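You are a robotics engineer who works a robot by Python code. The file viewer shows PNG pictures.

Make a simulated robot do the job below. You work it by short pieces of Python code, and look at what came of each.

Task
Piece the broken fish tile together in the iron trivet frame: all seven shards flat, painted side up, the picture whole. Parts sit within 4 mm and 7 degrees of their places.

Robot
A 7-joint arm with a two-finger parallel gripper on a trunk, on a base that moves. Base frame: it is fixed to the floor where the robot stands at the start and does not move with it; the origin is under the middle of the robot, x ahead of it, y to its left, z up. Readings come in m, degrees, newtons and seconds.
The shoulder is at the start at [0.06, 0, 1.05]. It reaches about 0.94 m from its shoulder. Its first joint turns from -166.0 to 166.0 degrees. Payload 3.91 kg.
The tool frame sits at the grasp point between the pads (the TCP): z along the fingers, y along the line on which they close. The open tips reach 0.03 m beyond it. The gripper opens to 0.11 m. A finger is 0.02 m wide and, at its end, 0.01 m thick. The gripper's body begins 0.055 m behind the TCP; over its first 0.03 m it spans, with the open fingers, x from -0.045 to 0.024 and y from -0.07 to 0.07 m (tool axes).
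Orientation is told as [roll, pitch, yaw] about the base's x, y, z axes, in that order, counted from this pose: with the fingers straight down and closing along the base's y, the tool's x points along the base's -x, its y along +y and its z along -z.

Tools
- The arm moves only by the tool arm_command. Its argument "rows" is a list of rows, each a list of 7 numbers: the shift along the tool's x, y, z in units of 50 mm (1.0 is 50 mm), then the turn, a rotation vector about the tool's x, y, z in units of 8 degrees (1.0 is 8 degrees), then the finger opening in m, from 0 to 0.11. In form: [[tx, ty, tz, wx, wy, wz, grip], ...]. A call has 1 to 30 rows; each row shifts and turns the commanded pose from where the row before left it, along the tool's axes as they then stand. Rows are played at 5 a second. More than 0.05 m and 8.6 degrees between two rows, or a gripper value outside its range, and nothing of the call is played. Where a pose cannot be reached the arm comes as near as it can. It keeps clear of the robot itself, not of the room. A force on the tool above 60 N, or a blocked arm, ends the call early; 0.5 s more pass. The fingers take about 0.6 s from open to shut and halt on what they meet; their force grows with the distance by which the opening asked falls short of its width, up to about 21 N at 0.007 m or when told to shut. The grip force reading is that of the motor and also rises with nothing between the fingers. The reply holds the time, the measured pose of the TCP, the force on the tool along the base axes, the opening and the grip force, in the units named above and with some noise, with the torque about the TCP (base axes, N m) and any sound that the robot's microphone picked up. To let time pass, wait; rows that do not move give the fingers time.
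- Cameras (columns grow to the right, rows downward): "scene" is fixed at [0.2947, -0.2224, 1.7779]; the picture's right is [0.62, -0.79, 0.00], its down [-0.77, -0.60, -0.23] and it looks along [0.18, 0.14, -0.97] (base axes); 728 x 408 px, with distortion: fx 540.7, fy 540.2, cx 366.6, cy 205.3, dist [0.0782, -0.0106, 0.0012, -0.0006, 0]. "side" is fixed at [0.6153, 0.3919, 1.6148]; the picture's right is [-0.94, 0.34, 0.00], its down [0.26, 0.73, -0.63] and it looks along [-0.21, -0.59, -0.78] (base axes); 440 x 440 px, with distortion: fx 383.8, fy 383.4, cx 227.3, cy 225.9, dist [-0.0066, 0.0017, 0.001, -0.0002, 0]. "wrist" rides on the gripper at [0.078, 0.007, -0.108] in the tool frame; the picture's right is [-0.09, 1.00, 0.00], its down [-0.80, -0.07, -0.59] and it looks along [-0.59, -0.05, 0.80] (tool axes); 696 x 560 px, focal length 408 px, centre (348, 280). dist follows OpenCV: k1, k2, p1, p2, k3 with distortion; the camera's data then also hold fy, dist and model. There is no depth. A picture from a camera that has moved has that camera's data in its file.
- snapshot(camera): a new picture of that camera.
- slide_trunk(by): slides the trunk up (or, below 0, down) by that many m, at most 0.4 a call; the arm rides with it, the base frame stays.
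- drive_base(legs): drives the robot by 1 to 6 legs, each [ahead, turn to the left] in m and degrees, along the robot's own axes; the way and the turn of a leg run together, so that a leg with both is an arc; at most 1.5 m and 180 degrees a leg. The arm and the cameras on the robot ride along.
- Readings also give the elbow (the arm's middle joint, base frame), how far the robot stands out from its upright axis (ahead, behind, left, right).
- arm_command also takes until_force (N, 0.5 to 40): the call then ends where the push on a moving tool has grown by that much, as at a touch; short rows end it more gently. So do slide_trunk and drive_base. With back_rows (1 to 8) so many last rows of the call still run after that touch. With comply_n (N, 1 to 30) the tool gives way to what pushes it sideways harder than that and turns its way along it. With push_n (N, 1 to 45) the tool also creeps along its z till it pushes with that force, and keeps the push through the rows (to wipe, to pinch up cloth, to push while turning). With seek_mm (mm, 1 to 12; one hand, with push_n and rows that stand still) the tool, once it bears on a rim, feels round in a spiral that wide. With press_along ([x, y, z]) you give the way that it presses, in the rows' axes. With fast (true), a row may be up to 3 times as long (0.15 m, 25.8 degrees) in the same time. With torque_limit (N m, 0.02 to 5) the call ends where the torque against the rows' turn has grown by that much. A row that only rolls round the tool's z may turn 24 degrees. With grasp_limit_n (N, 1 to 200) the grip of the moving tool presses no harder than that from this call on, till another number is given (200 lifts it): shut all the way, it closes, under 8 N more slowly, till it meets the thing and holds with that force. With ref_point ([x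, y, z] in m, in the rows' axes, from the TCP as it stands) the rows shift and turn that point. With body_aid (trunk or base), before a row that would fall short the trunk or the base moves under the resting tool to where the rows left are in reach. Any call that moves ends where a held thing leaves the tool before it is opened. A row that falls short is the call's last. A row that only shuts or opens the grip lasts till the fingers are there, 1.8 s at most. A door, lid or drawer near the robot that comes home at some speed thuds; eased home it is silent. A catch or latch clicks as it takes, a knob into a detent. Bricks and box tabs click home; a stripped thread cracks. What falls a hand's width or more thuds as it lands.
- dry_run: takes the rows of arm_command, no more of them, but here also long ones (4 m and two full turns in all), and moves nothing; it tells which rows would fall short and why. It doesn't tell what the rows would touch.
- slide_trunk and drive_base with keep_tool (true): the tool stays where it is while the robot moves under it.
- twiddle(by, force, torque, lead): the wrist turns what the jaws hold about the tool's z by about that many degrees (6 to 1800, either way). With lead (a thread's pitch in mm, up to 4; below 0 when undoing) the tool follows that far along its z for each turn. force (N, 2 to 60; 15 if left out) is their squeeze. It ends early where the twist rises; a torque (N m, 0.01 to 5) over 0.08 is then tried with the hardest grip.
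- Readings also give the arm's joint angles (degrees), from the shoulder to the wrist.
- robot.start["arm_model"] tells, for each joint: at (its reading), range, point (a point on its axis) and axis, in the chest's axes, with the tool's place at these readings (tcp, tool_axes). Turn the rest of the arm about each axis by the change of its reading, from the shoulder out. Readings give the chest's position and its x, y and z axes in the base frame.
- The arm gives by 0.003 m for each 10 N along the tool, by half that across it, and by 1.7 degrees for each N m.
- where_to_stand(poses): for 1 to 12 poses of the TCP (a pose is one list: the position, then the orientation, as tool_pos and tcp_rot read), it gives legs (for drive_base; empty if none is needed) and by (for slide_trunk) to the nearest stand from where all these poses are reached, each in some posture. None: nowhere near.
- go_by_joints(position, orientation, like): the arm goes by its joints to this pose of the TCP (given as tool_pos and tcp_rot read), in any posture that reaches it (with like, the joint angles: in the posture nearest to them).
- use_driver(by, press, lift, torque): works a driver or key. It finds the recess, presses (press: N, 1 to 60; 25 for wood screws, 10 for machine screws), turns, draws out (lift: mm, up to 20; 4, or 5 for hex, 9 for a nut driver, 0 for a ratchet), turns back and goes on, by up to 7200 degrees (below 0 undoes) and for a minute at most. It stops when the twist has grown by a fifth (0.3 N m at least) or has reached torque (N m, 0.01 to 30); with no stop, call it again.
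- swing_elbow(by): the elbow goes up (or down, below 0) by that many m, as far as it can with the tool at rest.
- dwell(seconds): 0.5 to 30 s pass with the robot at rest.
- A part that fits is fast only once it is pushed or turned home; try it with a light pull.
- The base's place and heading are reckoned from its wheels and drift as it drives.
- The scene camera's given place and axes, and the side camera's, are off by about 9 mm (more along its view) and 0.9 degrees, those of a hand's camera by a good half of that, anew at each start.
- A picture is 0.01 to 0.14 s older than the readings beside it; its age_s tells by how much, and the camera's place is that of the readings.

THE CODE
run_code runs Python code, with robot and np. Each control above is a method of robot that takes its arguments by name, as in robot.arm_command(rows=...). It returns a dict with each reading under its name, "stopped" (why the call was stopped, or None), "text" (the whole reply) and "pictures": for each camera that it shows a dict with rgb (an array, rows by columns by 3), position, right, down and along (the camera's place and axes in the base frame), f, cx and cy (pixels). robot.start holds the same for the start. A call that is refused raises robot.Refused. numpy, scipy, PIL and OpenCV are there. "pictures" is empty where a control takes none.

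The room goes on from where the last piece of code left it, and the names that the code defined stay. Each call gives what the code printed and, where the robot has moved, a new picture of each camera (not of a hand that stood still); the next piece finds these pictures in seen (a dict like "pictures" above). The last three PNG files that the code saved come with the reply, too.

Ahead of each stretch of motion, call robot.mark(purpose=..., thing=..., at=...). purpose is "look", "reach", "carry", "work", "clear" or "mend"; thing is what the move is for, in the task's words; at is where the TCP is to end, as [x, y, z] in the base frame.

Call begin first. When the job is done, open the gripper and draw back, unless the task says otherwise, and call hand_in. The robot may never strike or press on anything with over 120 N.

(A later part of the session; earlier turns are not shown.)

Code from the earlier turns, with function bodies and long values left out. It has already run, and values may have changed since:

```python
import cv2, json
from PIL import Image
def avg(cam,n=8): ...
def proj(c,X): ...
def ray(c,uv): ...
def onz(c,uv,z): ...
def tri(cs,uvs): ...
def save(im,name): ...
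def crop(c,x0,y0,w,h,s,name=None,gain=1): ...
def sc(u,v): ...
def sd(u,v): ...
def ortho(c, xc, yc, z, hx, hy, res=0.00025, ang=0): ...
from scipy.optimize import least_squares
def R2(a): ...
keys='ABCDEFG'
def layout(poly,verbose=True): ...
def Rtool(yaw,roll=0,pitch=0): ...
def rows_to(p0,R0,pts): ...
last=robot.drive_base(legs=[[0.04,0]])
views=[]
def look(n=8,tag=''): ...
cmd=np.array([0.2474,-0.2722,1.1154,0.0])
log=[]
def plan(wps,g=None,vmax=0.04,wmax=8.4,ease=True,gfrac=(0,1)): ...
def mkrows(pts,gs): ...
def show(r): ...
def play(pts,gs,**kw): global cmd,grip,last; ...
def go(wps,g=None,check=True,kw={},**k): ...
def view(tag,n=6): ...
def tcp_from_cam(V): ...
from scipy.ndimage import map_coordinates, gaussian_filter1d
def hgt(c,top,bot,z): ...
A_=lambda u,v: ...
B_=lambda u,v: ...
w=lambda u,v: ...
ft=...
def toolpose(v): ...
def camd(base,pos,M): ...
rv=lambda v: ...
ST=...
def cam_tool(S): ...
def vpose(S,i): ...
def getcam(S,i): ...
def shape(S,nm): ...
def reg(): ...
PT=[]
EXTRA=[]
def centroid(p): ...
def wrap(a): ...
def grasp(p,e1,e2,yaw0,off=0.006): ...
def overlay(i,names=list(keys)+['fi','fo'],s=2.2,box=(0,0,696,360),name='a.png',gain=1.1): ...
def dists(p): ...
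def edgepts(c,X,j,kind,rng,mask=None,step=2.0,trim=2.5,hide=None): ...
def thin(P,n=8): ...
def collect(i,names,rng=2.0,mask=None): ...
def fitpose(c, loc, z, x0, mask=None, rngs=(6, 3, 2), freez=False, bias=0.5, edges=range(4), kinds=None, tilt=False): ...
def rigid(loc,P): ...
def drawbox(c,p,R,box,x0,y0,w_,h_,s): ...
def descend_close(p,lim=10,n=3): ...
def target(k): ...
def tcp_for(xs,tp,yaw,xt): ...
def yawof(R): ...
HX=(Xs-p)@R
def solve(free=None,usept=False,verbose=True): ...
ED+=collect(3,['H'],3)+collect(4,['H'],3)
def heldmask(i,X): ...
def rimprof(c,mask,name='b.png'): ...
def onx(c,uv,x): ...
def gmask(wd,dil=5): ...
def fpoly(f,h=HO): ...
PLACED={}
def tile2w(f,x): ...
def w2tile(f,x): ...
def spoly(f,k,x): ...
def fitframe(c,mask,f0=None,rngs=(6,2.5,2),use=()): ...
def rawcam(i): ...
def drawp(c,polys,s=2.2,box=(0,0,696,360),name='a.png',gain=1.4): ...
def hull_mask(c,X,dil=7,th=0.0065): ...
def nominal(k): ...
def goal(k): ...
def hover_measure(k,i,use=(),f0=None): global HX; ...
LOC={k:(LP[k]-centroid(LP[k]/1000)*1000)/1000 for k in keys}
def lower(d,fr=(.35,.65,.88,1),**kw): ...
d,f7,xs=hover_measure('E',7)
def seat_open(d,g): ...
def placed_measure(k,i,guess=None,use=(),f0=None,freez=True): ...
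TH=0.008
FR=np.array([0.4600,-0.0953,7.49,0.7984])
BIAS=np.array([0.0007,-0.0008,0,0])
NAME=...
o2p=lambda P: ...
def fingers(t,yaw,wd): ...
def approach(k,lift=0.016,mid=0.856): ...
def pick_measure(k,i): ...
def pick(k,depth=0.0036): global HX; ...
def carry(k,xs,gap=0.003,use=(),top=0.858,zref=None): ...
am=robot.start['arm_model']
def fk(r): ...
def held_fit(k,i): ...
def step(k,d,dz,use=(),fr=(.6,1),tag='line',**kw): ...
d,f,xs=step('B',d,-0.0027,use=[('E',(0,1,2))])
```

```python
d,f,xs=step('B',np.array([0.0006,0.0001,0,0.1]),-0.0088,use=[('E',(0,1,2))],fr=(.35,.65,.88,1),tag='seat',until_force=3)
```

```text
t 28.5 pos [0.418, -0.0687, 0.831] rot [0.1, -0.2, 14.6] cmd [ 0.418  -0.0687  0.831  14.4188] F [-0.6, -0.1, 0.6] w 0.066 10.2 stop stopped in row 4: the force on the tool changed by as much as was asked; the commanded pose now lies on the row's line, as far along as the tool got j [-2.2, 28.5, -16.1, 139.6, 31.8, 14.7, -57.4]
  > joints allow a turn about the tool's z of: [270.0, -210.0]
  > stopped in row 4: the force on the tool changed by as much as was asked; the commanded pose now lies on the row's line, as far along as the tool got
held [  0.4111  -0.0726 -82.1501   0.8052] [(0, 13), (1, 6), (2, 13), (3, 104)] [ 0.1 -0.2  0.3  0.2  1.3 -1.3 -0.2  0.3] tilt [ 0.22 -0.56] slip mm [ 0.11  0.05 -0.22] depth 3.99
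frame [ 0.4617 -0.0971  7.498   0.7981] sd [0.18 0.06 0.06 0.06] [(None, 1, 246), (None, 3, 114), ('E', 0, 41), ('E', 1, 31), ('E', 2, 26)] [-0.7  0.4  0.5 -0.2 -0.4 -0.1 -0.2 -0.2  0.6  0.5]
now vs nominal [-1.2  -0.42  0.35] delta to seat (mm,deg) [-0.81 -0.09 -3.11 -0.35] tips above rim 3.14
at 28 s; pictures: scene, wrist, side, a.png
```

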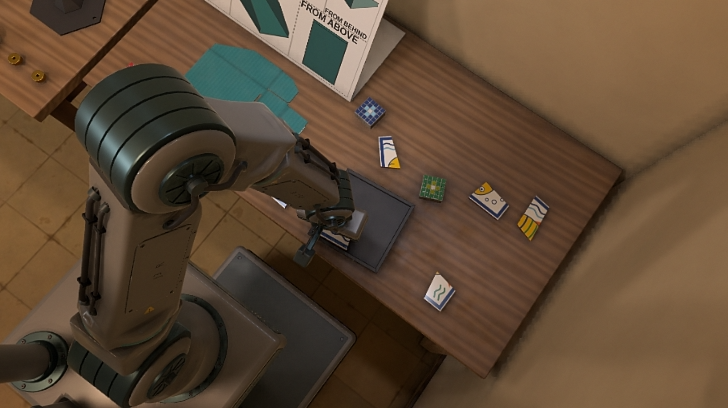

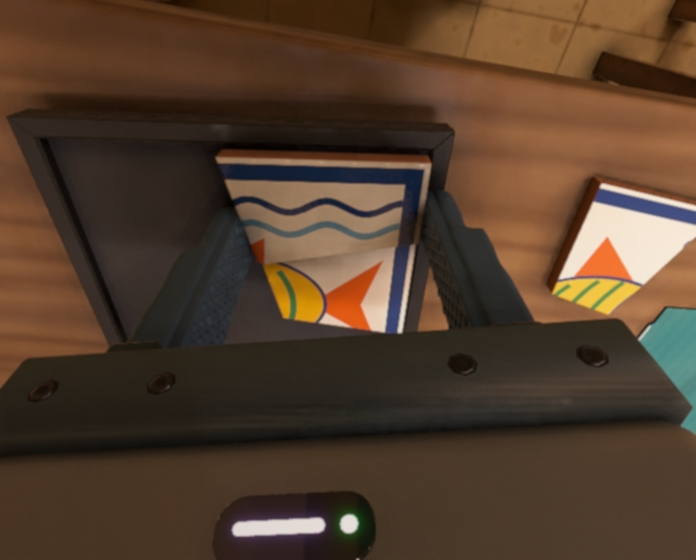

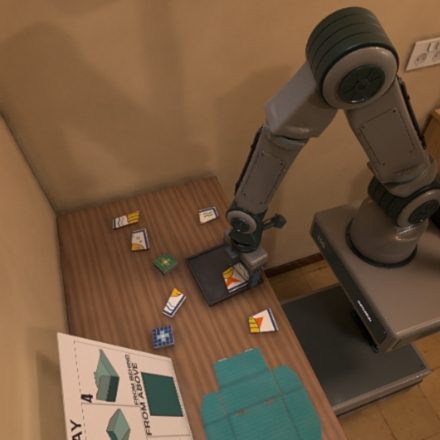

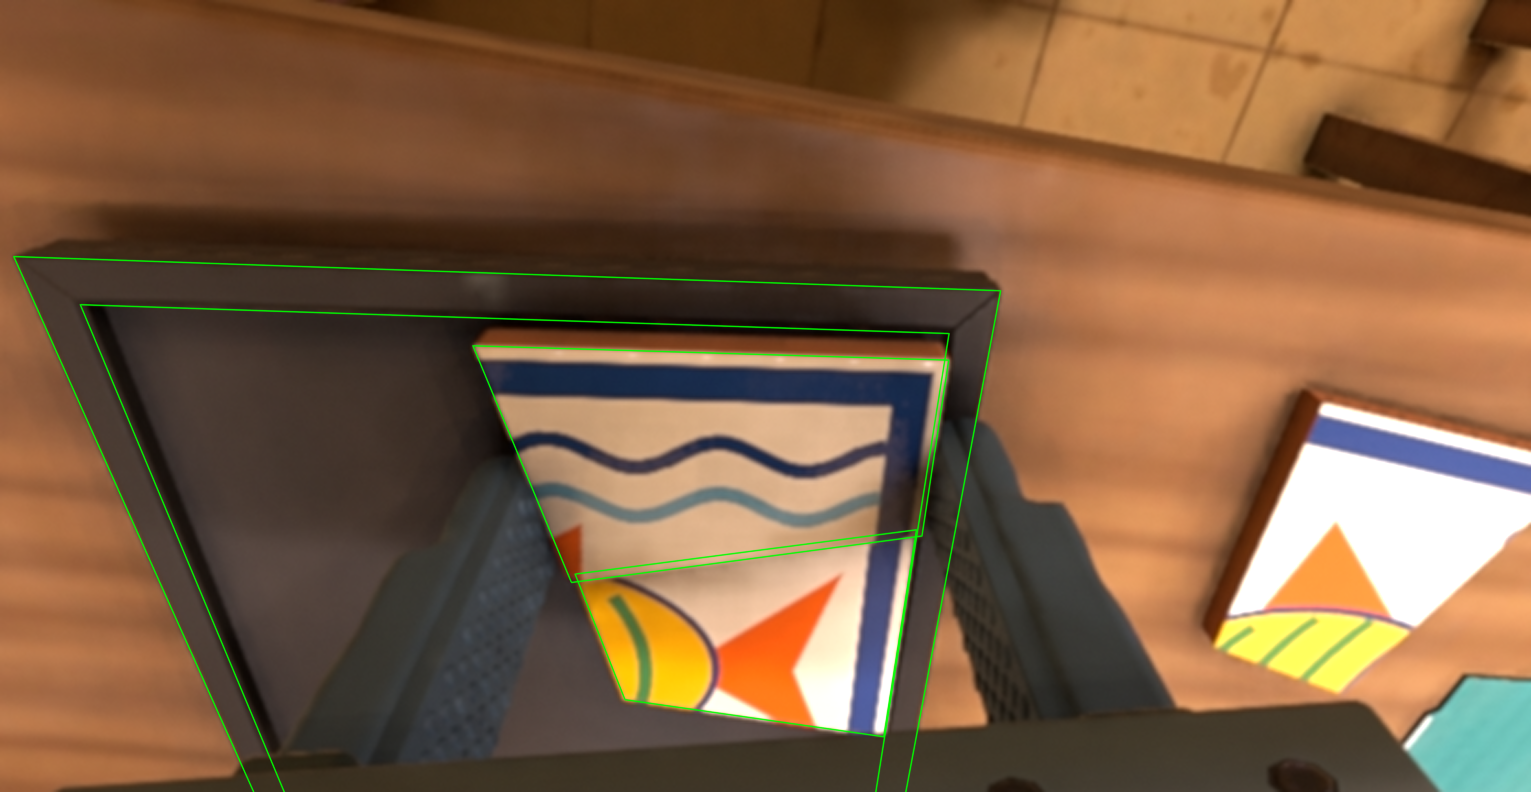

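```python
i=len(views)-1;c=rawcam(i);p,R=views[i]['pose']
def T_(P): return (np.asarray(P)[:,:2]-f[:2])@R2(90-f[2]).T*1000
for F_ in fingers(p[:2],yawof(R),0.066):print('finger',np.round(T_(F_),1).tolist())
print('E',np.round(T_(spoly(f,'E',PLACED['E'])),1).tolist());XB=spoly(f,'B',w2tile(f,xs));print('B',np.round(T_(XB),1).tolist())
print(last['torque'],last['wrist_force'])
drawp(c,[fpoly(f),fpoly(f,.067)],s=9,box=(385,105,85,70),name='t1.png',gain=3);drawp(c,[fpoly(f),fpoly(f,.067)],s=9,box=(0,95,85,70),name='t2.png',gain=3)
top=np.hstack([np.array(Image.open('t2.png')),np.array(Image.open('t1.png'))])
save(np.vstack([top,np.hstack([crop(c,0,95,85,70,9,gain=3),crop(c,385,105,85,70,9,gain=3)])]),'a.png')
crop(c,200,130,260,210,6,'b.png',1.3)
```

```text
finger [[-0.2, -45.3], [-2.5, -26.4], [6.9, -25.3], [9.2, -44.1]]
finger [[-65.7, -53.4], [-68.0, -34.5], [-77.5, -35.7], [-75.1, -54.5]]
E [[-65.9, -33.4], [-65.9, 17.3], [-12.2, 8.4], [-5.0, -22.1]]
B [[-66.0, -65.4], [-66.3, -34.0], [-4.9, -22.4], [5.8, -65.2]]
[0.01, -0.03, 0.05] [-0.6, -0.1, 0.6]
at 28 s; pictures: t2.png, a.png, b.png
```

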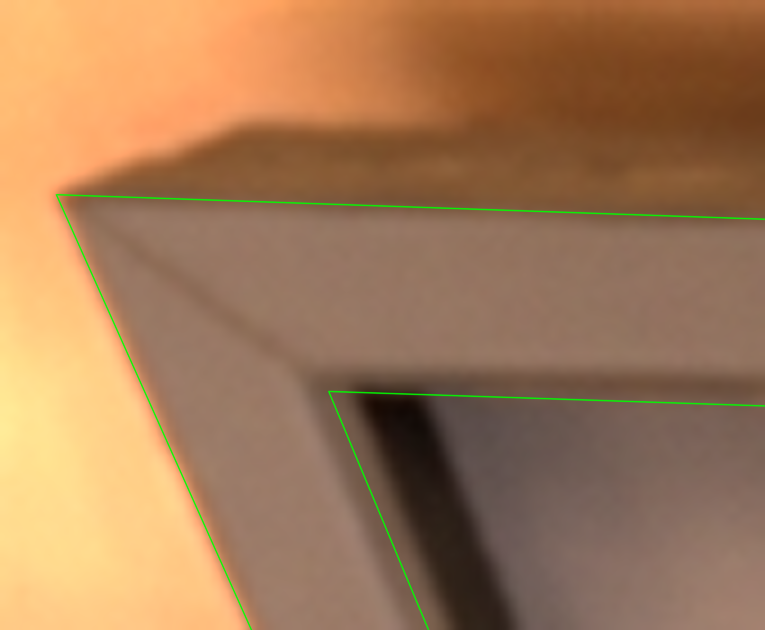

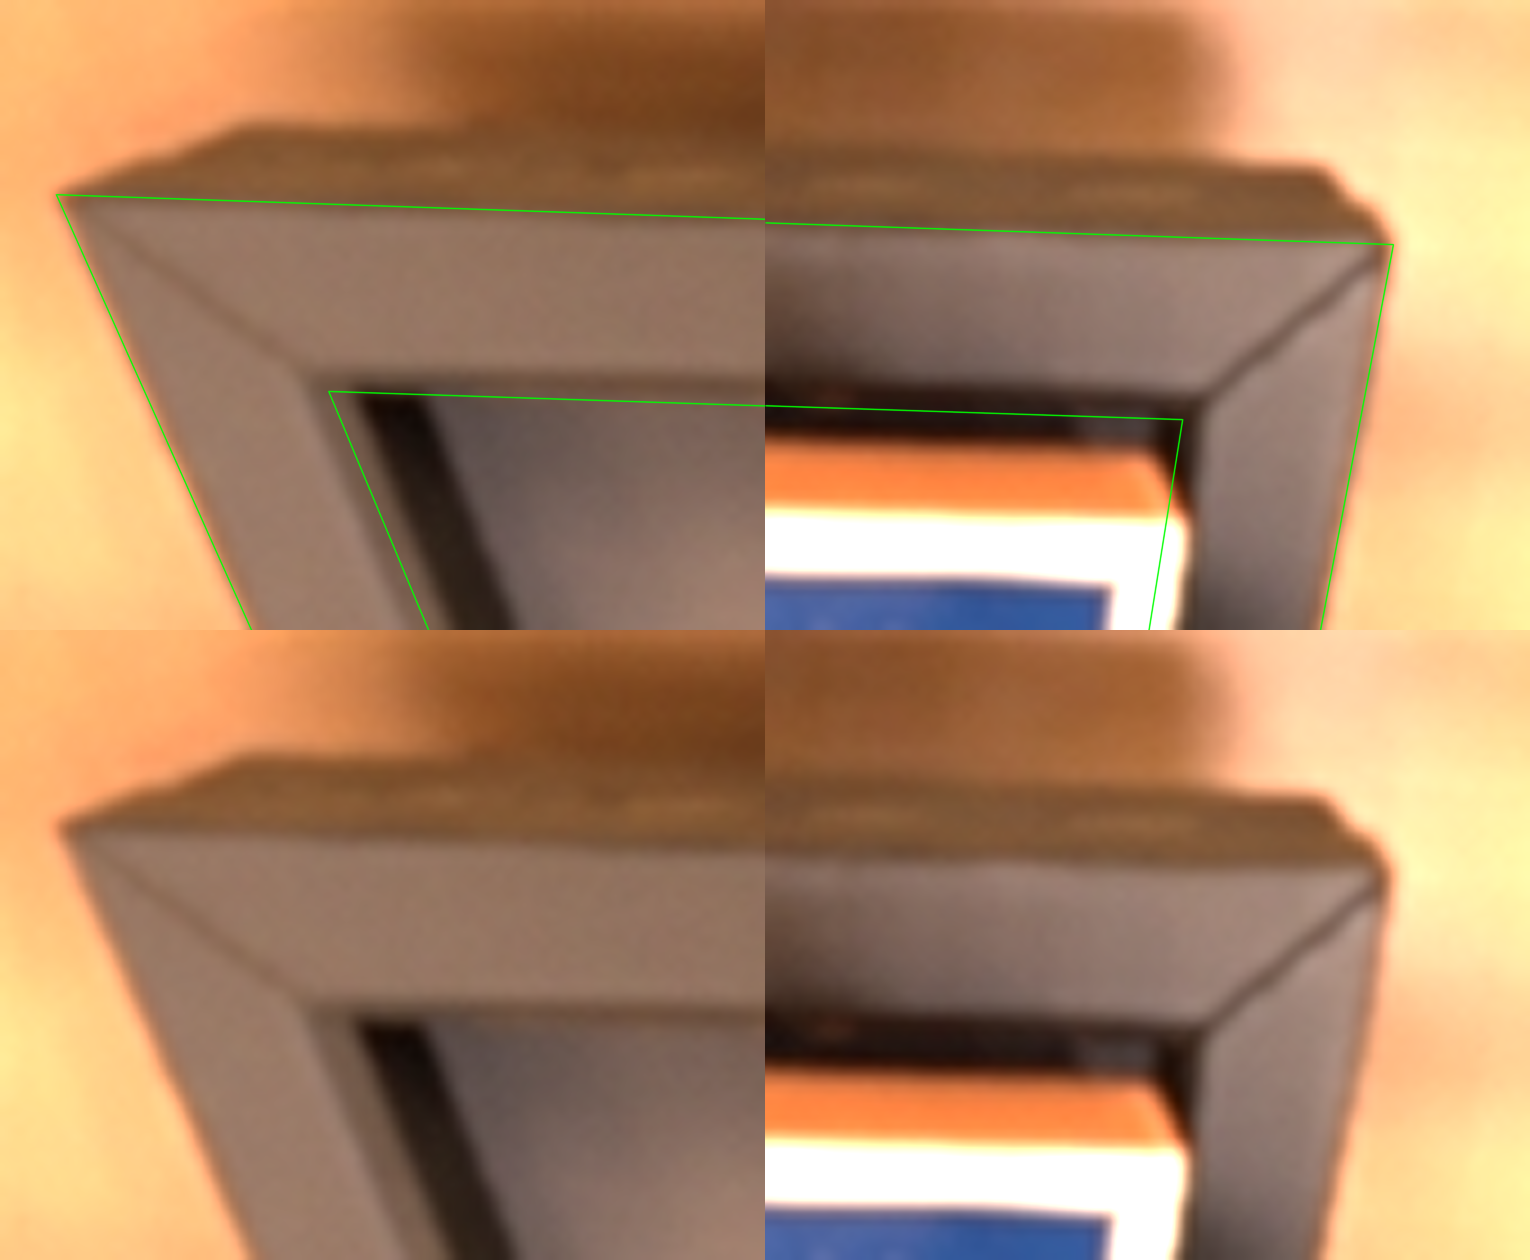

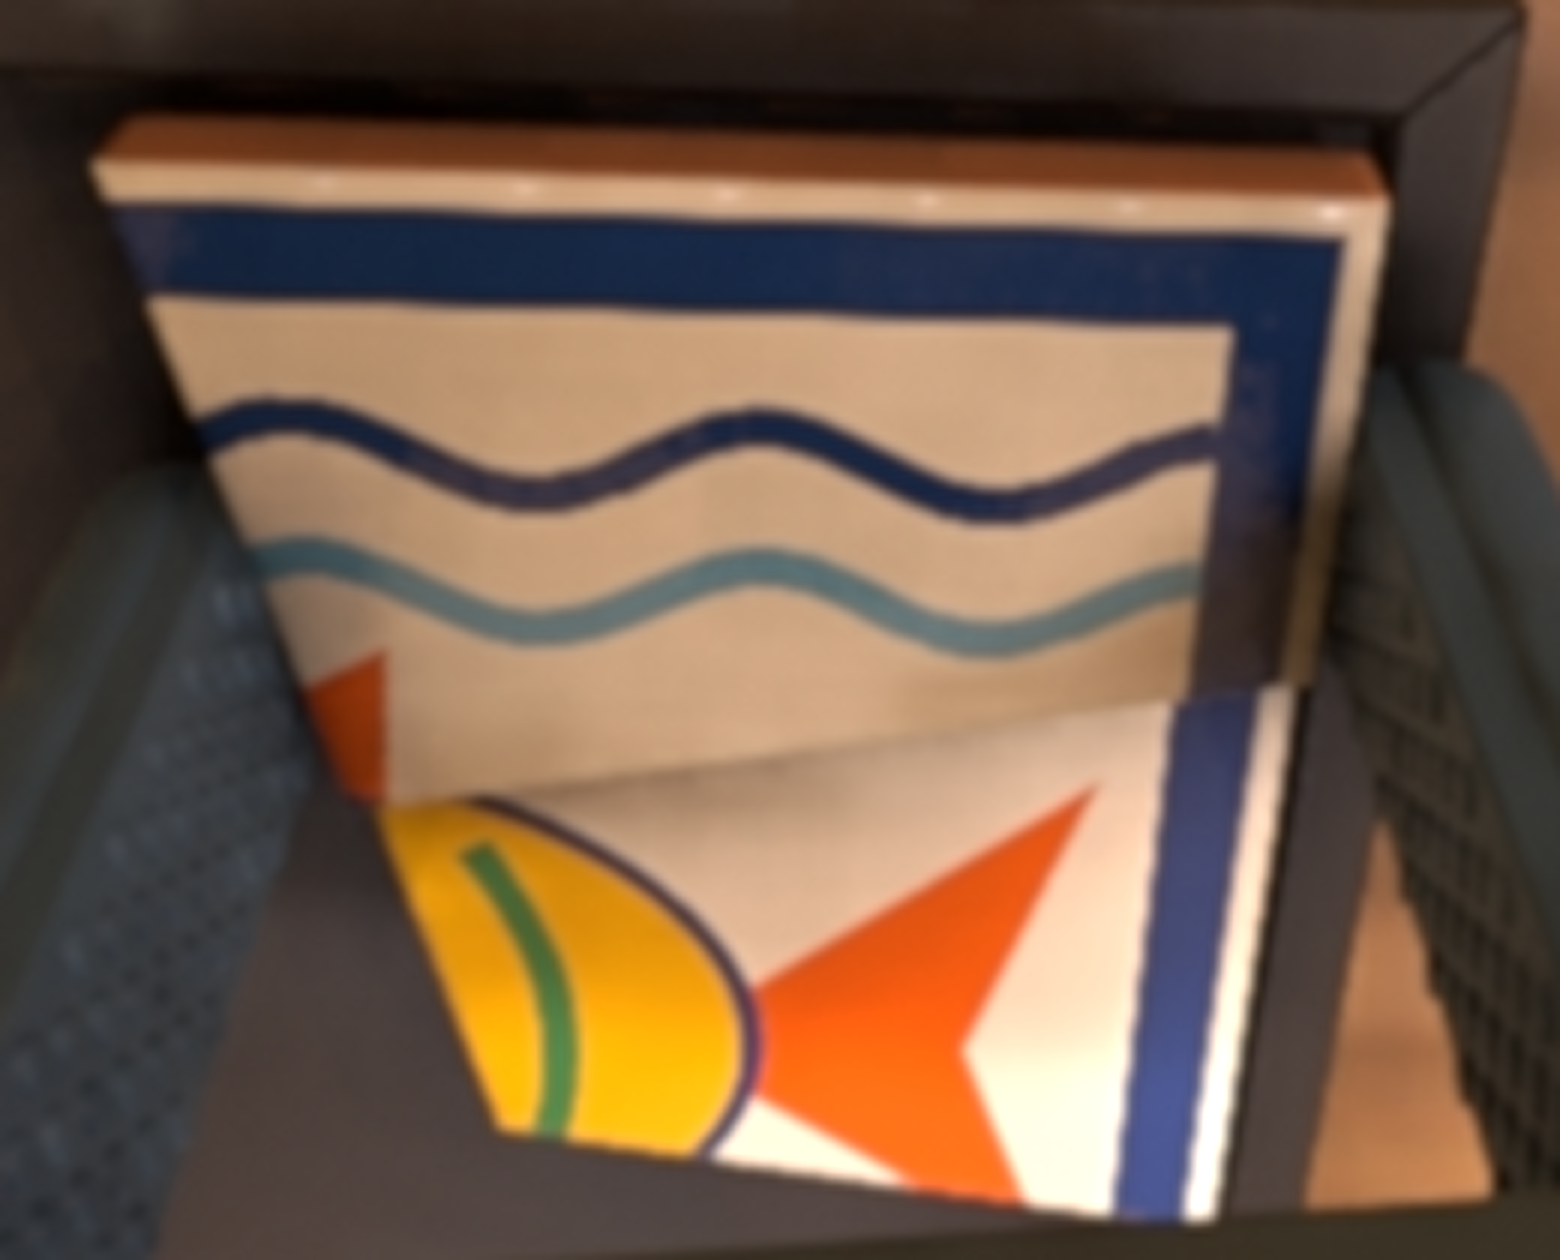

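```python
d,f,xs=step('B',np.array([-0.0005,-0.0002,0,-0.3]),-0.0026,use=[('E',(0,1,2))],fr=(.55,1),tag='seat',until_force=4)
```

```text
t 29.5 pos [0.4175, -0.0689, 0.831] rot [0.0, -0.2, 14.0] cmd [ 0.4175 -0.0689  0.831  14.1188] F [0.6, 0.7, 1.1] w 0.066 9.2 stop stopped in row 2: the force on the tool changed by as much as was asked; the commanded pose now lies on the row's line, as far along as the tool got j [-2.1, 28.5, -16.1, 139.7, 31.9, 14.7, -57.2]
  > joints allow a turn about the tool's z of: [270.0, -210.0]
  > stopped in row 2: the force on the tool changed by as much as was asked; the commanded pose now lies on the row's line, as far along as the tool got
held [  0.4104  -0.0727 -82.7137   0.8055] [(0, 13), (1, 7), (2, 13), (3, 103)] [ 0.  -0.2  0.4  0.3  1.2 -1.2 -0.1  0.3] tilt [ 0.28 -0.61] slip mm [ 0.1   0.07 -0.2 ] depth 3.97
frame [ 0.4617 -0.0971  7.4814  0.7983] sd [0.19 0.06 0.06 0.06] [(None, 1, 241), (None, 3, 109), ('E', 0, 41), ('E', 1, 30), ('E', 2, 26)] [-0.6  0.2  0.4  0.1 -0.5 -0.2 -0.3 -0.2  0.8  0.9]
now vs nominal [-1.16 -1.11 -0.2 ] delta to seat (mm,deg) [-0.16  0.09 -3.2   0.2 ] tips above rim 3.25
at 30 s; pictures: scene, wrist, side, a.png
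```

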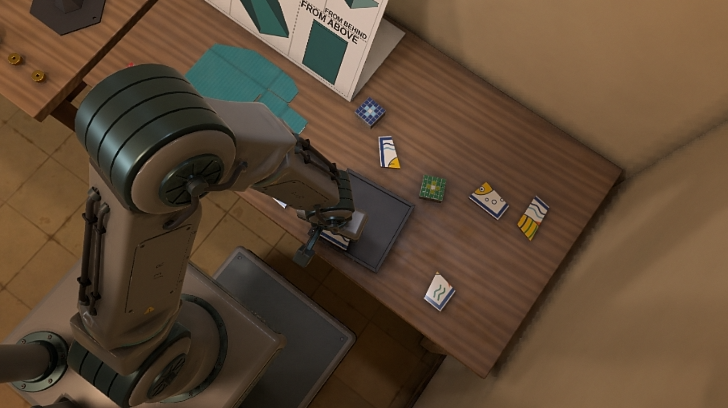

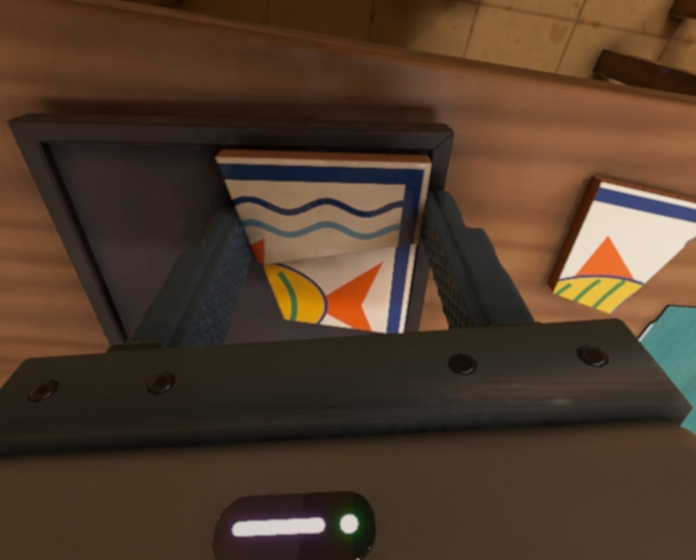

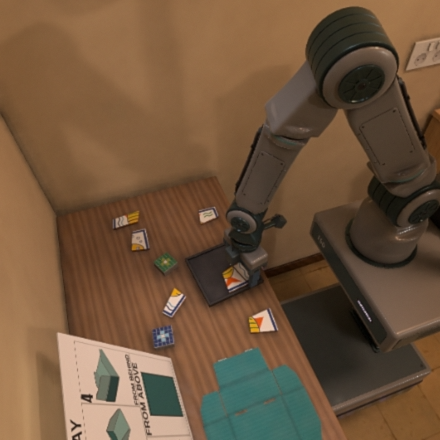

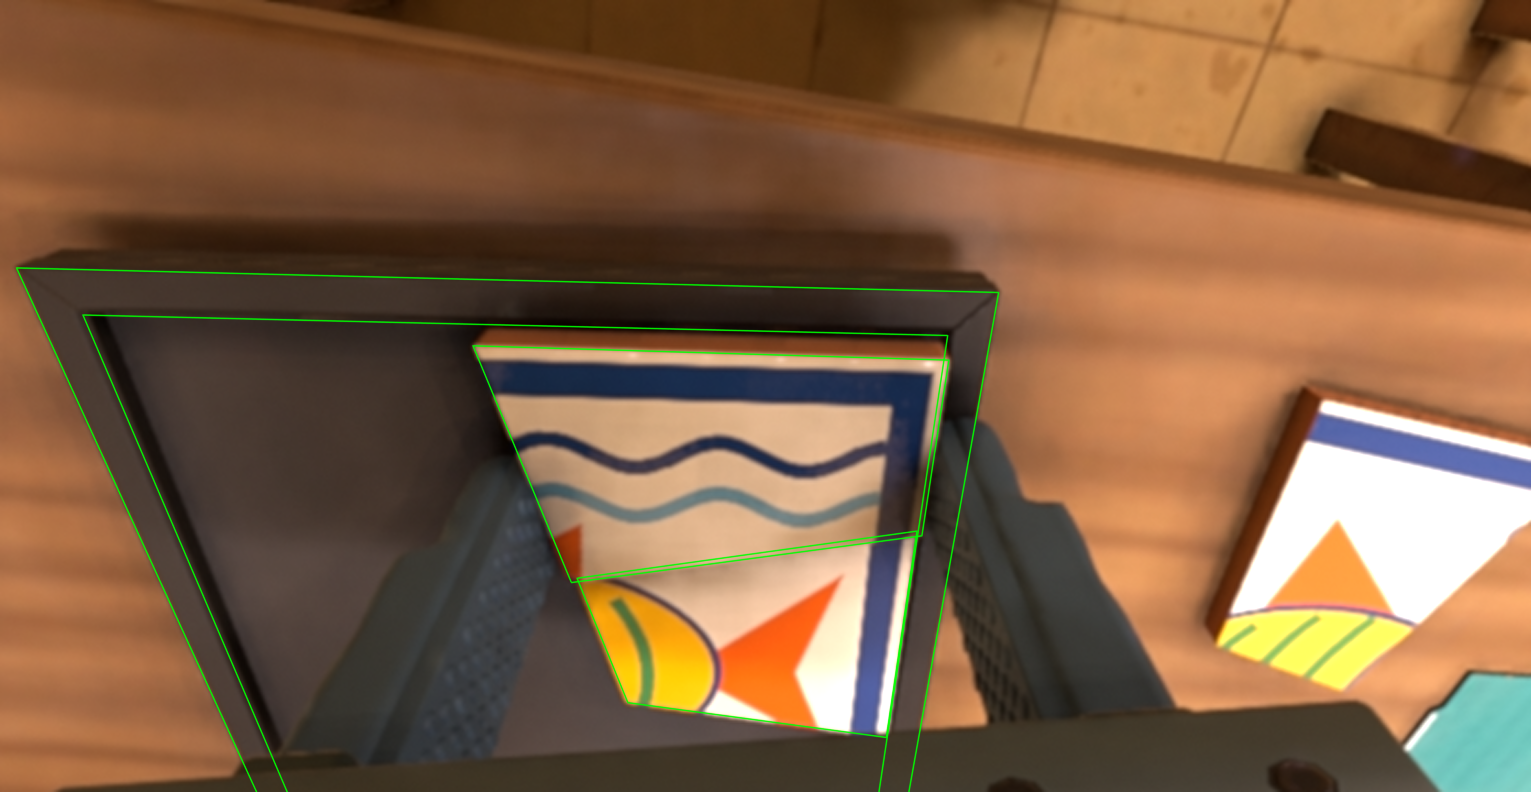

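```python
# finger tip scale from several openings: track a patch of each finger between pictures
ims=[]
for i in (1,9,2,3,8):
    v=views[i];ct=cam_tool(ST);row=[]
    for s in(-1,1):
        u=proj(ct,[[0.0092,s*v['w']/2,0.03]])[0];x0,y0=int(round(u[0]))-12,int(round(u[1]))-8
        im=np.clip(crop(v,x0,y0,24,28,12,gain=2.2),0,255).astype(np.uint8).copy()
        for z,col in((0.03,(0,255,0)),):
            q=(proj(ct,[[0.0092,s*v['w']/2,z]])[0]-[x0,y0]+.5)*12-.5;cv2.drawMarker(im,tuple(np.int32(q)),col,0,9,1)
        row.append(im)
    ims.append(np.vstack(row));print(i,v['w'])
save(np.hstack(ims),'a.png')
print(last['torque'],[ (r['wrist_force'][2],r['torque']) for _,r in log[-4:]])
# camera offset from the frame seen at different yaws, without the finger constraint
import copy
ST_old=copy.deepcopy(ST);ED_old=list(ED)
def frame_obs(i,f,mask):
    c=rawcam(i);X=fpoly(f);out=[]
    for j in range(4):
        mid=(X[j]+X[(j+1)%4])/2;o=mid-X.mean(0);o/=np.linalg.norm(o);dv=c['position']-mid
        if (dv@o)/dv[2]>0.02:continue
        T=thin(edgepts(c,X,j,'wood',2,mask,step=1.))
        if T is not None and T[1]>=6:out.append((i,'fo',j,T[0],0.3))
    return out
def shard_obs(i,nm,X,mask,edges=range(4)):
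    c=rawcam(i);out=[]
    for j in edges:
        T=thin(edgepts(c,X,j,'shard',2,mask))
        if T is not None and T[1]>=8:out.append((i,nm,j,T[0],0.2))
    return out
print([ (i,v['tag']) for i,v in enumerate(views)])
```

```text
1 0.1099
9 0.0819
2 0.0778
3 0.0581
8 0.0501
[0.01, 0.01, -0.03] [(0.4, [0.01, -0.01, 0.0]), (0.1, [0.03, 0.0, 0.02]), (0.6, [0.01, -0.03, 0.05]), (1.1, [0.01, 0.01, -0.03])]
[(0, 'start'), (1, 'way1'), (2, 'overE'), (3, 'overE2'), (4, 'overE3'), (5, 'gripE'), (6, 'hoverE'), (7, 'seatE'), (8, 'relE'), (9, 'overB'), (10, 'gripB'), (11, 'hoverB'), (12, 'lineB'), (13, 'seatB'), (14, 'seatB')]
at 30 s; pictures: a.png
```

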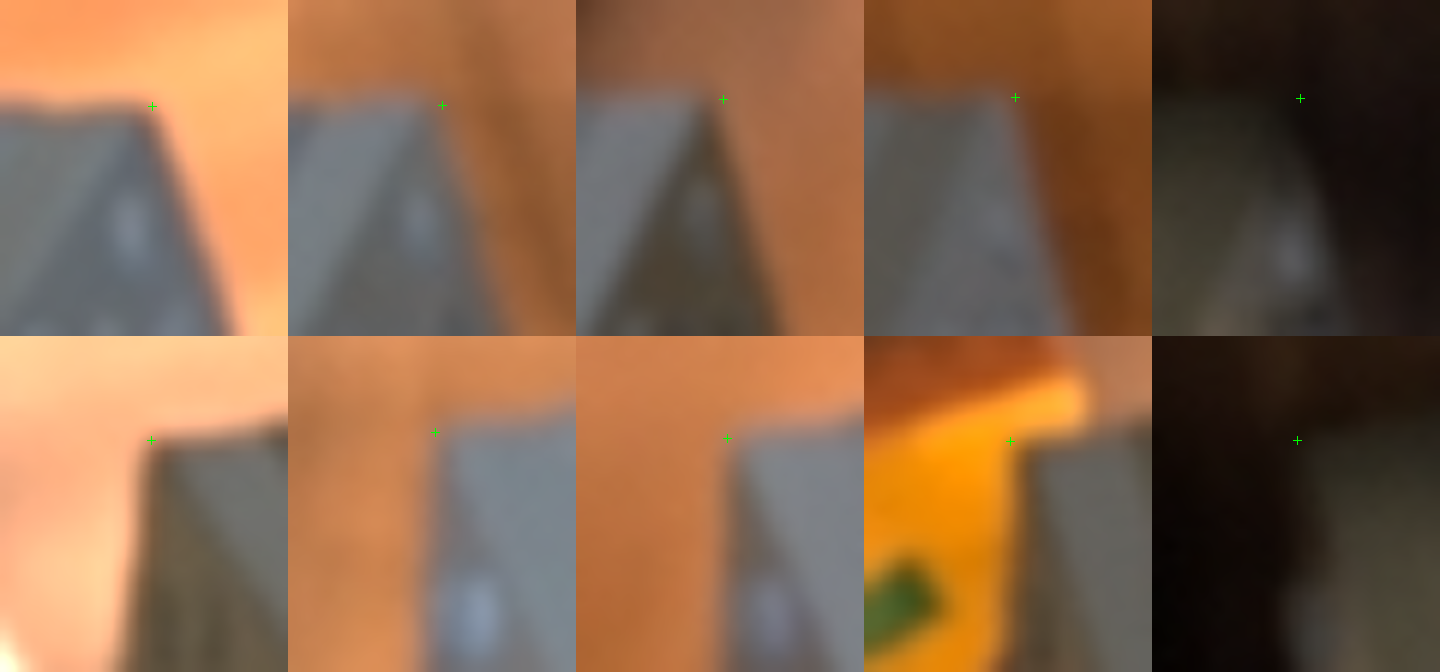

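```python
add=[]
for i,ff in((7,f7),(8,np.array([0.4602,-0.0951,7.52,0.7985]))):
    c=rawcam(i);add+=frame_obs(i,ff,gmask(views[i]['w'])|hull_mask(c,spoly(ff,'E',PLACED['E']),13))
ff=np.array([0.4602,-0.0951,7.52,0.7985]);add+=shard_obs(8,'P',spoly(ff,'E',PLACED['E']),gmask(views[8]['w']))
ST['pP']=spoly(FR,'E',PLACED['E'])[:,:2].ravel().copy();ST['zp']=np.array([0.8024])
_shape=shape
def shape(S,nm):
    X=_shape(S,nm)
    if nm=='P':X[:,2]=S['zp'][0]
    return X
for i,ff in((11,[0.4616,-0.0977,7.3694,0.7979]),(12,[0.4624,-0.0968,7.5711,0.7984]),(13,[0.4617,-0.0971,7.498,0.7981])):
    ff=np.array(ff);c=rawcam(i);p,R=views[i]['pose'];m=gmask(views[i]['w'])|hull_mask(c,HX@R.T+p,9)
    add+=frame_obs(i,ff,m)+shard_obs(i,'P',spoly(ff,'E',PLACED['E']),m,(0,1,2))
    _,XA,_,_=fitpose(c,LOC['A'],0.786,rigid(LOC['A'],shape(ST,'A')),m,rngs=(8,3,2),freez=True);add+=shard_obs(i,'A',XA,m,(1,2,3))
c=rawcam(9);m=gmask(views[9]['w'])
for k in 'BA':
    _,X_,_,_=fitpose(c,LOC[k],0.786,rigid(LOC[k],shape(ST,k)),m,rngs=(9,4,2),freez=True);add+=shard_obs(9,k,X_,m)
EXTRA.append(lambda S:(dists(S['pP'])-dists(S['pE']))/0.0001)
ED[:]=ED_old+add
import inspect
ST['gap']=np.array([0.0005])
ft2=np.array([[252.6,206.0],[412.7,192.9]])
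def solve(verbose=True):
    used={e[0] for e in ED}|{p[0] for p in PT}
    names=[n for n in ST if not(n[0]=='v' and int(n[1:]) not in used)];sz=[len(ST[n]) for n in names];off=np.r_[0,np.cumsum(sz)]
    def un(x):
        S=dict(ST)
        for n,a,b in zip(names,off,off[1:]):S[n]=x[a:b]
        return S
    def f(x,det=False):
        S=un(x);r=[];C={};SH={};PR={}
        def pr(i,nm):
            if (i,nm) not in PR:
                if i not in C:C[i]=getcam(S,i)
                if nm not in SH:SH[nm]=shape(S,nm)
                PR[i,nm]=proj(C[i],SH[nm])
            return PR[i,nm]
        for i,nm,j,uv in PT: r.append((pr(i,nm)[j]-uv)/3)
        dd=[]
        for i,nm,j,uv,sg in ED:
            q=pr(i,nm);a=q[j];e=q[(j+1)%4]-a;e=e/np.hypot(*e);d=(uv-a)@np.array([e[1],-e[0]])
            if nm[0]!='f': d=d-S['bias'][{'sc':0,'sd':1}.get(i,2)]
            r.append(d/sg);dd.append(d)
        if det:return dd
        r.append(S['wc']/([.004]*3+[.007]*3));r.append(S['bias']/0.3)
        for n in('sc','sd'):r.append(S[n]/([.009]*3+[.012]*3))
        for n in names:
            if n[0]=='v':r.append(S[n]/([.0008]*3+[.0015]*3))
        a,z=S['fg'];h=.055+S['gap'][0]/2;h2=.02905+S['gap'][0]/2
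        r.append((proj(cam_tool(S),[[a,-h,z],[-a,-h,z],[a,h,z],[-a,h,z],[a,-h2,z],[a,h2,z]])-np.vstack([ft,ft2])).ravel()/0.4);r.append([(z-.03)/.002,S['gap'][0]/.002])
        for g in EXTRA:r.append(g(S))
        return np.concatenate(r)
    s=least_squares(f,np.concatenate([ST[n] for n in names]),loss='soft_l1',f_scale=2,x_scale='jac',max_nfev=15)
    ST.update(un(s.x));sdv=np.sqrt(np.diag(np.linalg.pinv(s.jac.T@s.jac,rcond=1e-14)))
    print('cost',s.cost,len(s.fun))
    for n,a,b in zip(names,off,off[1:]):
        if n[0]!='p':print(n,np.round(ST[n]*1000,2),'+-',np.round(sdv[a:b]*1000,2))
    return f(s.x,True)
dd=solve()
print([(e[0],e[1],e[2],np.round(d,1).tolist()) for e,d in zip(ED,dd) if np.abs(d).max()>0.6])
print(layout({k:shape(ST,k)[:,:2] for k in keys})[1][-1])
```

```text
cost 33.78572379011272 560
wc [-3.51  3.28  1.26 -7.83 -4.07 -1.2 ] +- [0.32 0.23 1.87 1.11 1.09 1.24]
sc [ -2.43  -5.43  10.61  -4.43  -6.92 -14.11] +- [4.45 4.6  2.69 4.37 4.43 1.56]
sd [ 1.36  2.34 -3.05  4.52 -8.15  6.64] +- [3.79 2.53 3.52 3.43 3.85 2.  ]
zs [786.12] +- [1.9]
zf [798.17] +- [1.91]
fr [460.52 -96.59 131.79  66.62  73.82] +- [0.34 0.32 1.5  0.19 0.16]
fg [ 9.29 31.19] +- [0.08 1.84]
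bias [102.88 213.9  542.68] +- [51.22 55.9  68.66]
v0 [ 0.35  0.49  0.26 -0.23 -0.02 -0.13] +- [0.58 0.62 0.58 1.13 1.19 0.9 ]
v1 [-0.37  0.14 -0.5   0.58  0.18 -0.67] +- [0.44 0.44 0.4  1.22 1.28 0.94]
v2 [-0.27  0.23  0.26  0.    0.23  0.73] +- [0.61 0.55 0.38 1.39 1.39 1.39]
v3 [ 0.21  0.23  0.3   0.07 -0.09  0.08] +- [0.58 0.58 0.45 1.47 1.47 1.42]
v4 [ 0.15 -0.15  0.36  0.2  -0.22 -0.09] +- [0.58 0.58 0.38 1.47 1.47 1.42]
v6 [ 0.71 -0.87 -1.07  0.06  0.01 -0.04] +- [0.36 0.45 0.31 1.38 1.42 1.19]
v7 [ 0.55 -0.5  -0.16  0.41 -0.34  0.39] +- [0.36 0.42 0.31 1.38 1.43 1.2 ]
v8 [ 0.28 -0.91 -0.36  0.68 -0.24 -0.08] +- [0.35 0.4  0.3  1.27 1.39 1.13]
v9 [ 0.99  0.57  0.57  0.05 -0.16 -0.12] +- [0.44 0.55 0.5  1.49 1.47 1.31]
v11 [-0.38  1.02  0.17 -0.18 -0.22  2.01] +- [0.35 0.33 0.3  1.04 1.33 1.04]
v12 [-0.97  0.36 -0.43 -0.18  0.16 -0.99] +- [0.35 0.33 0.3  1.03 1.33 0.98]
v13 [-0.38  0.6  -0.    0.25 -0.28  0.19] +- [0.35 0.32 0.3  1.01 1.32 0.95]
zp [802.32] +- [1.91]
gap [1.] +- [0.36]
[]
[-0.2  0.4 -0.  -0.1  0.  -0.  -0.3 -0.3  0.2  0.4  0.6  0.4  0.  -0.4 -0.3 -0.2  0.2  0.3 -0.3 -0.2 -0.2 -0.1  0.2 -0.2  0.1 -0.1  0.1  0.   0.2  0.2 -0.2  0.3 -0.2  0.2  0.1  0.6  0.4 -0.2  0.7
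  0.5  0.2  0.2 -0.   0.3 -0.2 -0.3 -0.   0.2 -0.3] 64.89379347769848
64.89379347769848
at 30 s; pictures: none, as the robot has not moved
```

```python
hs=np.arange(-0.002,0.0121,0.0005)
print(hs*1000)
for i,k,j,lo,hi in[(6,'C',2,.55,.9),(8,'C',2,.75,.92),(11,'A',2,.2,.8),(13,'A',2,.2,.8),(9,'A',1,.2,.8)]:
    c=getcam(ST,i);X=shape(ST,k);P=X[j]+np.outer(np.linspace(lo,hi,30),X[(j+1)%4]-X[j])
    print(i,k,'px/mm',np.linalg.norm(proj(c,P[15])-proj(c,P[15]-[0,0,.001])))
    for ch in(0,1,2):print([round(map_coordinates(c['rgb'][...,ch],proj(c,P-[0,0,h]).T[::-1],order=3).mean()) for h in hs])
a=crop(views[6],0,135,80,100,9,gain=1.3);b=crop(views[13],525,165,80,100,9,gain=1.6);save(np.hstack([a,b]),'a.png')
```

```text
[-2.  -1.5 -1.  -0.5  0.   0.5  1.   1.5  2.   2.5  3.   3.5  4.   4.5  5.   5.5  6.   6.5  7.   7.5  8.   8.5  9.   9.5 10.  10.5 11.  11.5 12. ]
6 C px/mm 1.8110150505629057
[160, 161, 164, 162, 147, 119, 94, 83, 81, 80, 78, 77, 75, 73, 72, 70, 67, 62, 55, 54, 62, 71, 78, 85, 92, 98, 104, 109, 112]
[151, 150, 149, 140, 116, 81, 52, 40, 38, 38, 37, 36, 36, 35, 34, 33, 33, 30, 26, 28, 37, 45, 51, 55, 60, 65, 68, 72, 74]
[144, 143, 142, 132, 105, 66, 34, 20, 17, 16, 16, 16, 15, 15, 15, 15, 15, 13, 10, 12, 21, 28, 32, 35, 39, 42, 44, 46, 48]
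8 C px/mm 1.9752139678848233
[117, 117, 122, 127, 120, 102, 86, 82, 81, 80, 79, 77, 75, 73, 70, 68, 65, 59, 51, 52, 62, 72, 80, 88, 97, 104, 109, 114, 117]
[121, 119, 117, 111, 91, 63, 43, 38, 38, 38, 37, 36, 35, 34, 33, 32, 31, 28, 23, 27, 38, 47, 53, 58, 64, 68, 72, 75, 77]
[147, 145, 141, 128, 98, 58, 28, 18, 17, 16, 16, 16, 15, 15, 14, 14, 14, 12, 8, 12, 22, 29, 33, 37, 41, 44, 46, 48, 50]
11 A px/mm 1.4563778088492128
[243, 242, 235, 216, 185, 145, 108, 84, 74, 72, 72, 71, 69, 67, 65, 63, 60, 59, 60, 63, 69, 73, 76, 78, 81, 84, 88, 93, 97]
[229, 227, 218, 196, 161, 118, 77, 49, 36, 33, 33, 32, 31, 30, 29, 28, 27, 27, 29, 34, 41, 45, 48, 50, 52, 55, 57, 61, 64]
[210, 207, 198, 177, 143, 100, 59, 30, 16, 12, 11, 10, 9, 8, 8, 7, 7, 8, 11, 16, 23, 27, 30, 32, 33, 35, 37, 39, 41]
13 A px/mm 1.5813378332032728
[241, 241, 234, 216, 182, 139, 100, 78, 72, 72, 72, 70, 68, 66, 63, 61, 58, 56, 55, 59, 64, 69, 72, 75, 78, 82, 87, 92, 97]
[226, 224, 217, 195, 157, 110, 68, 42, 34, 33, 32, 31, 30, 29, 28, 27, 25, 24, 26, 31, 37, 43, 46, 48, 50, 53, 56, 60, 64]
[206, 205, 197, 176, 139, 93, 50, 23, 13, 11, 10, 9, 8, 8, 7, 7, 7, 6, 8, 14, 20, 26, 28, 30, 31, 33, 36, 39, 41]
9 A px/mm 1.496759814997569
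[192, 188, 180, 169, 151, 129, 106, 90, 81, 77, 76, 74, 73, 71, 69, 67, 65, 63, 62, 61, 61, 61, 62, 63, 64, 66, 68, 70, 72]
[157, 151, 142, 128, 109, 86, 64, 48, 40, 37, 36, 36, 35, 35, 34, 33, 33, 33, 34, 35, 36, 38, 39, 40, 42, 43, 45, 46, 48]
[50, 49, 47, 44, 38, 29, 20, 14, 13, 15, 17, 18, 18, 17, 17, 17, 18, 19, 20, 21, 23, 24, 25, 26, 27, 28, 30, 31, 32]
at 30 s; pictures: a.png
```

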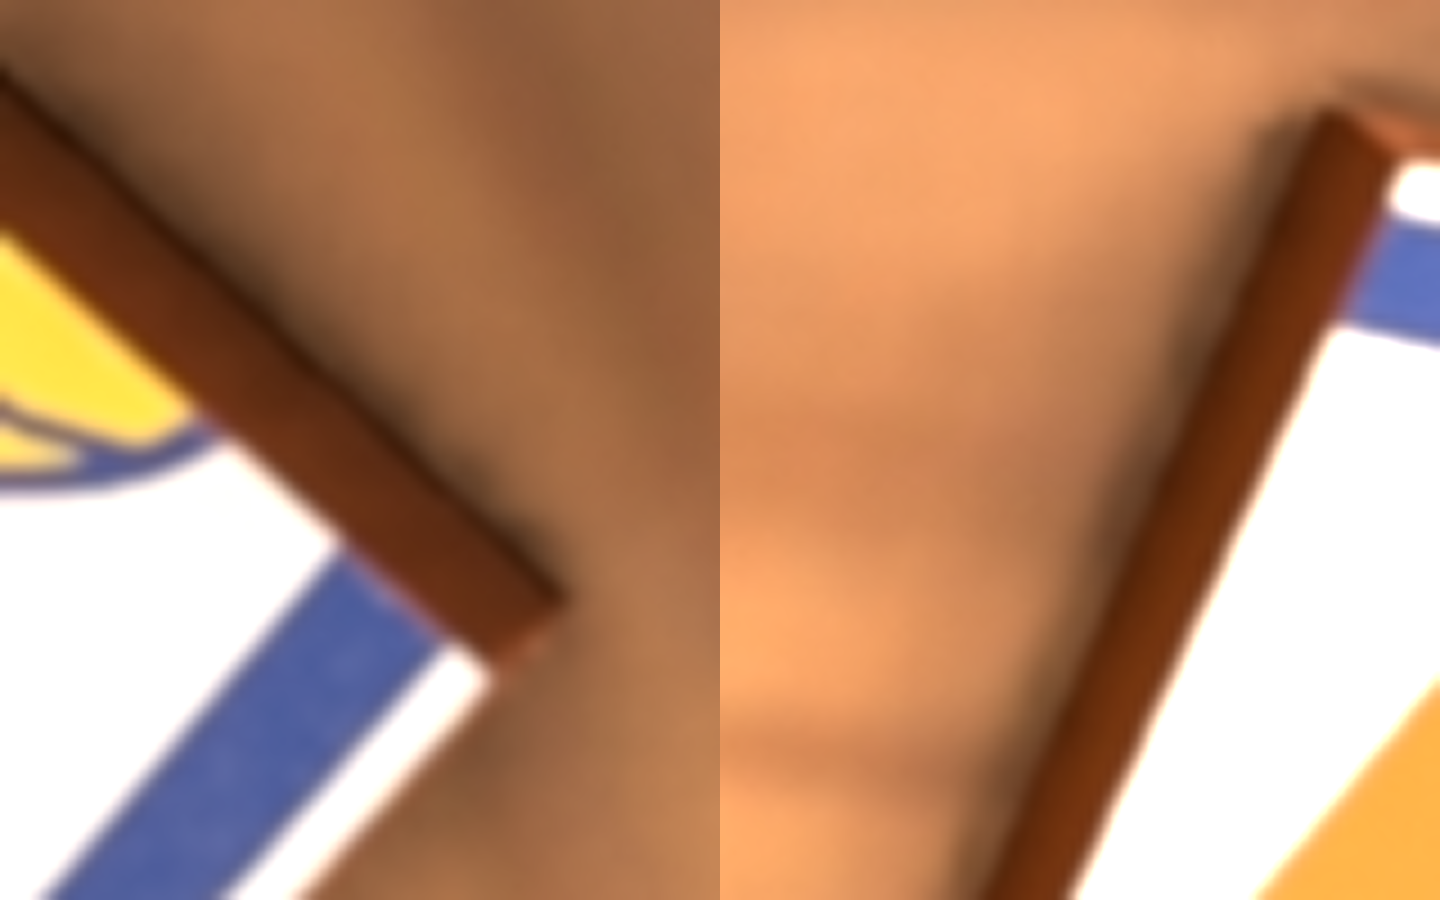

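```python
TIP=0.0332
p=cmd+[0,0,0.0002,0];play([p,p],[0.073,0.073])
V=view('relB');reg()
x,f=placed_measure('B',len(views)-1,use=[('E',(0,1,2))],f0=f)
crop(V,200,130,260,210,6,'b.png',1.3)
```

```text
t 30.3 pos [0.4167, -0.0681, 0.8314] rot [0.1, -0.2, 14.0] cmd [ 0.4175 -0.0689  0.8312 14.1188] F [-0.2, 0.5, -0.1] w 0.0729 0.0 stop None j [-2.1, 28.5, -16.1, 139.7, 31.9, 14.8, -57.2]
  > joints allow a turn about the tool's z of: [270.0, -210.0]
frame [ 0.4607 -0.0968  7.5213  0.7985] sd [0.19 0.06 0.06 0.06] [(None, 1, 241), (None, 3, 124), ('E', 0, 42), ('E', 1, 28), ('E', 2, 28)] [-0.5  0.2  0.4  0.1 -0.4 -0.2 -0.3 -0.3  0.9  0.9]
B vs nominal [-0.97 -1.4  -0.08] [(0, 34), (1, 68), (2, 34), (3, 104)] [ 0.3 -1.5 -2.1 -1.4  0.4 -2.  -2.1 -0.8] | free fit [-1.1  -1.25 -0.4 ] dz -0.31 tilt [-0.19 -0.93]
at 30 s; pictures: scene, wrist, side, a.png, b.png
```

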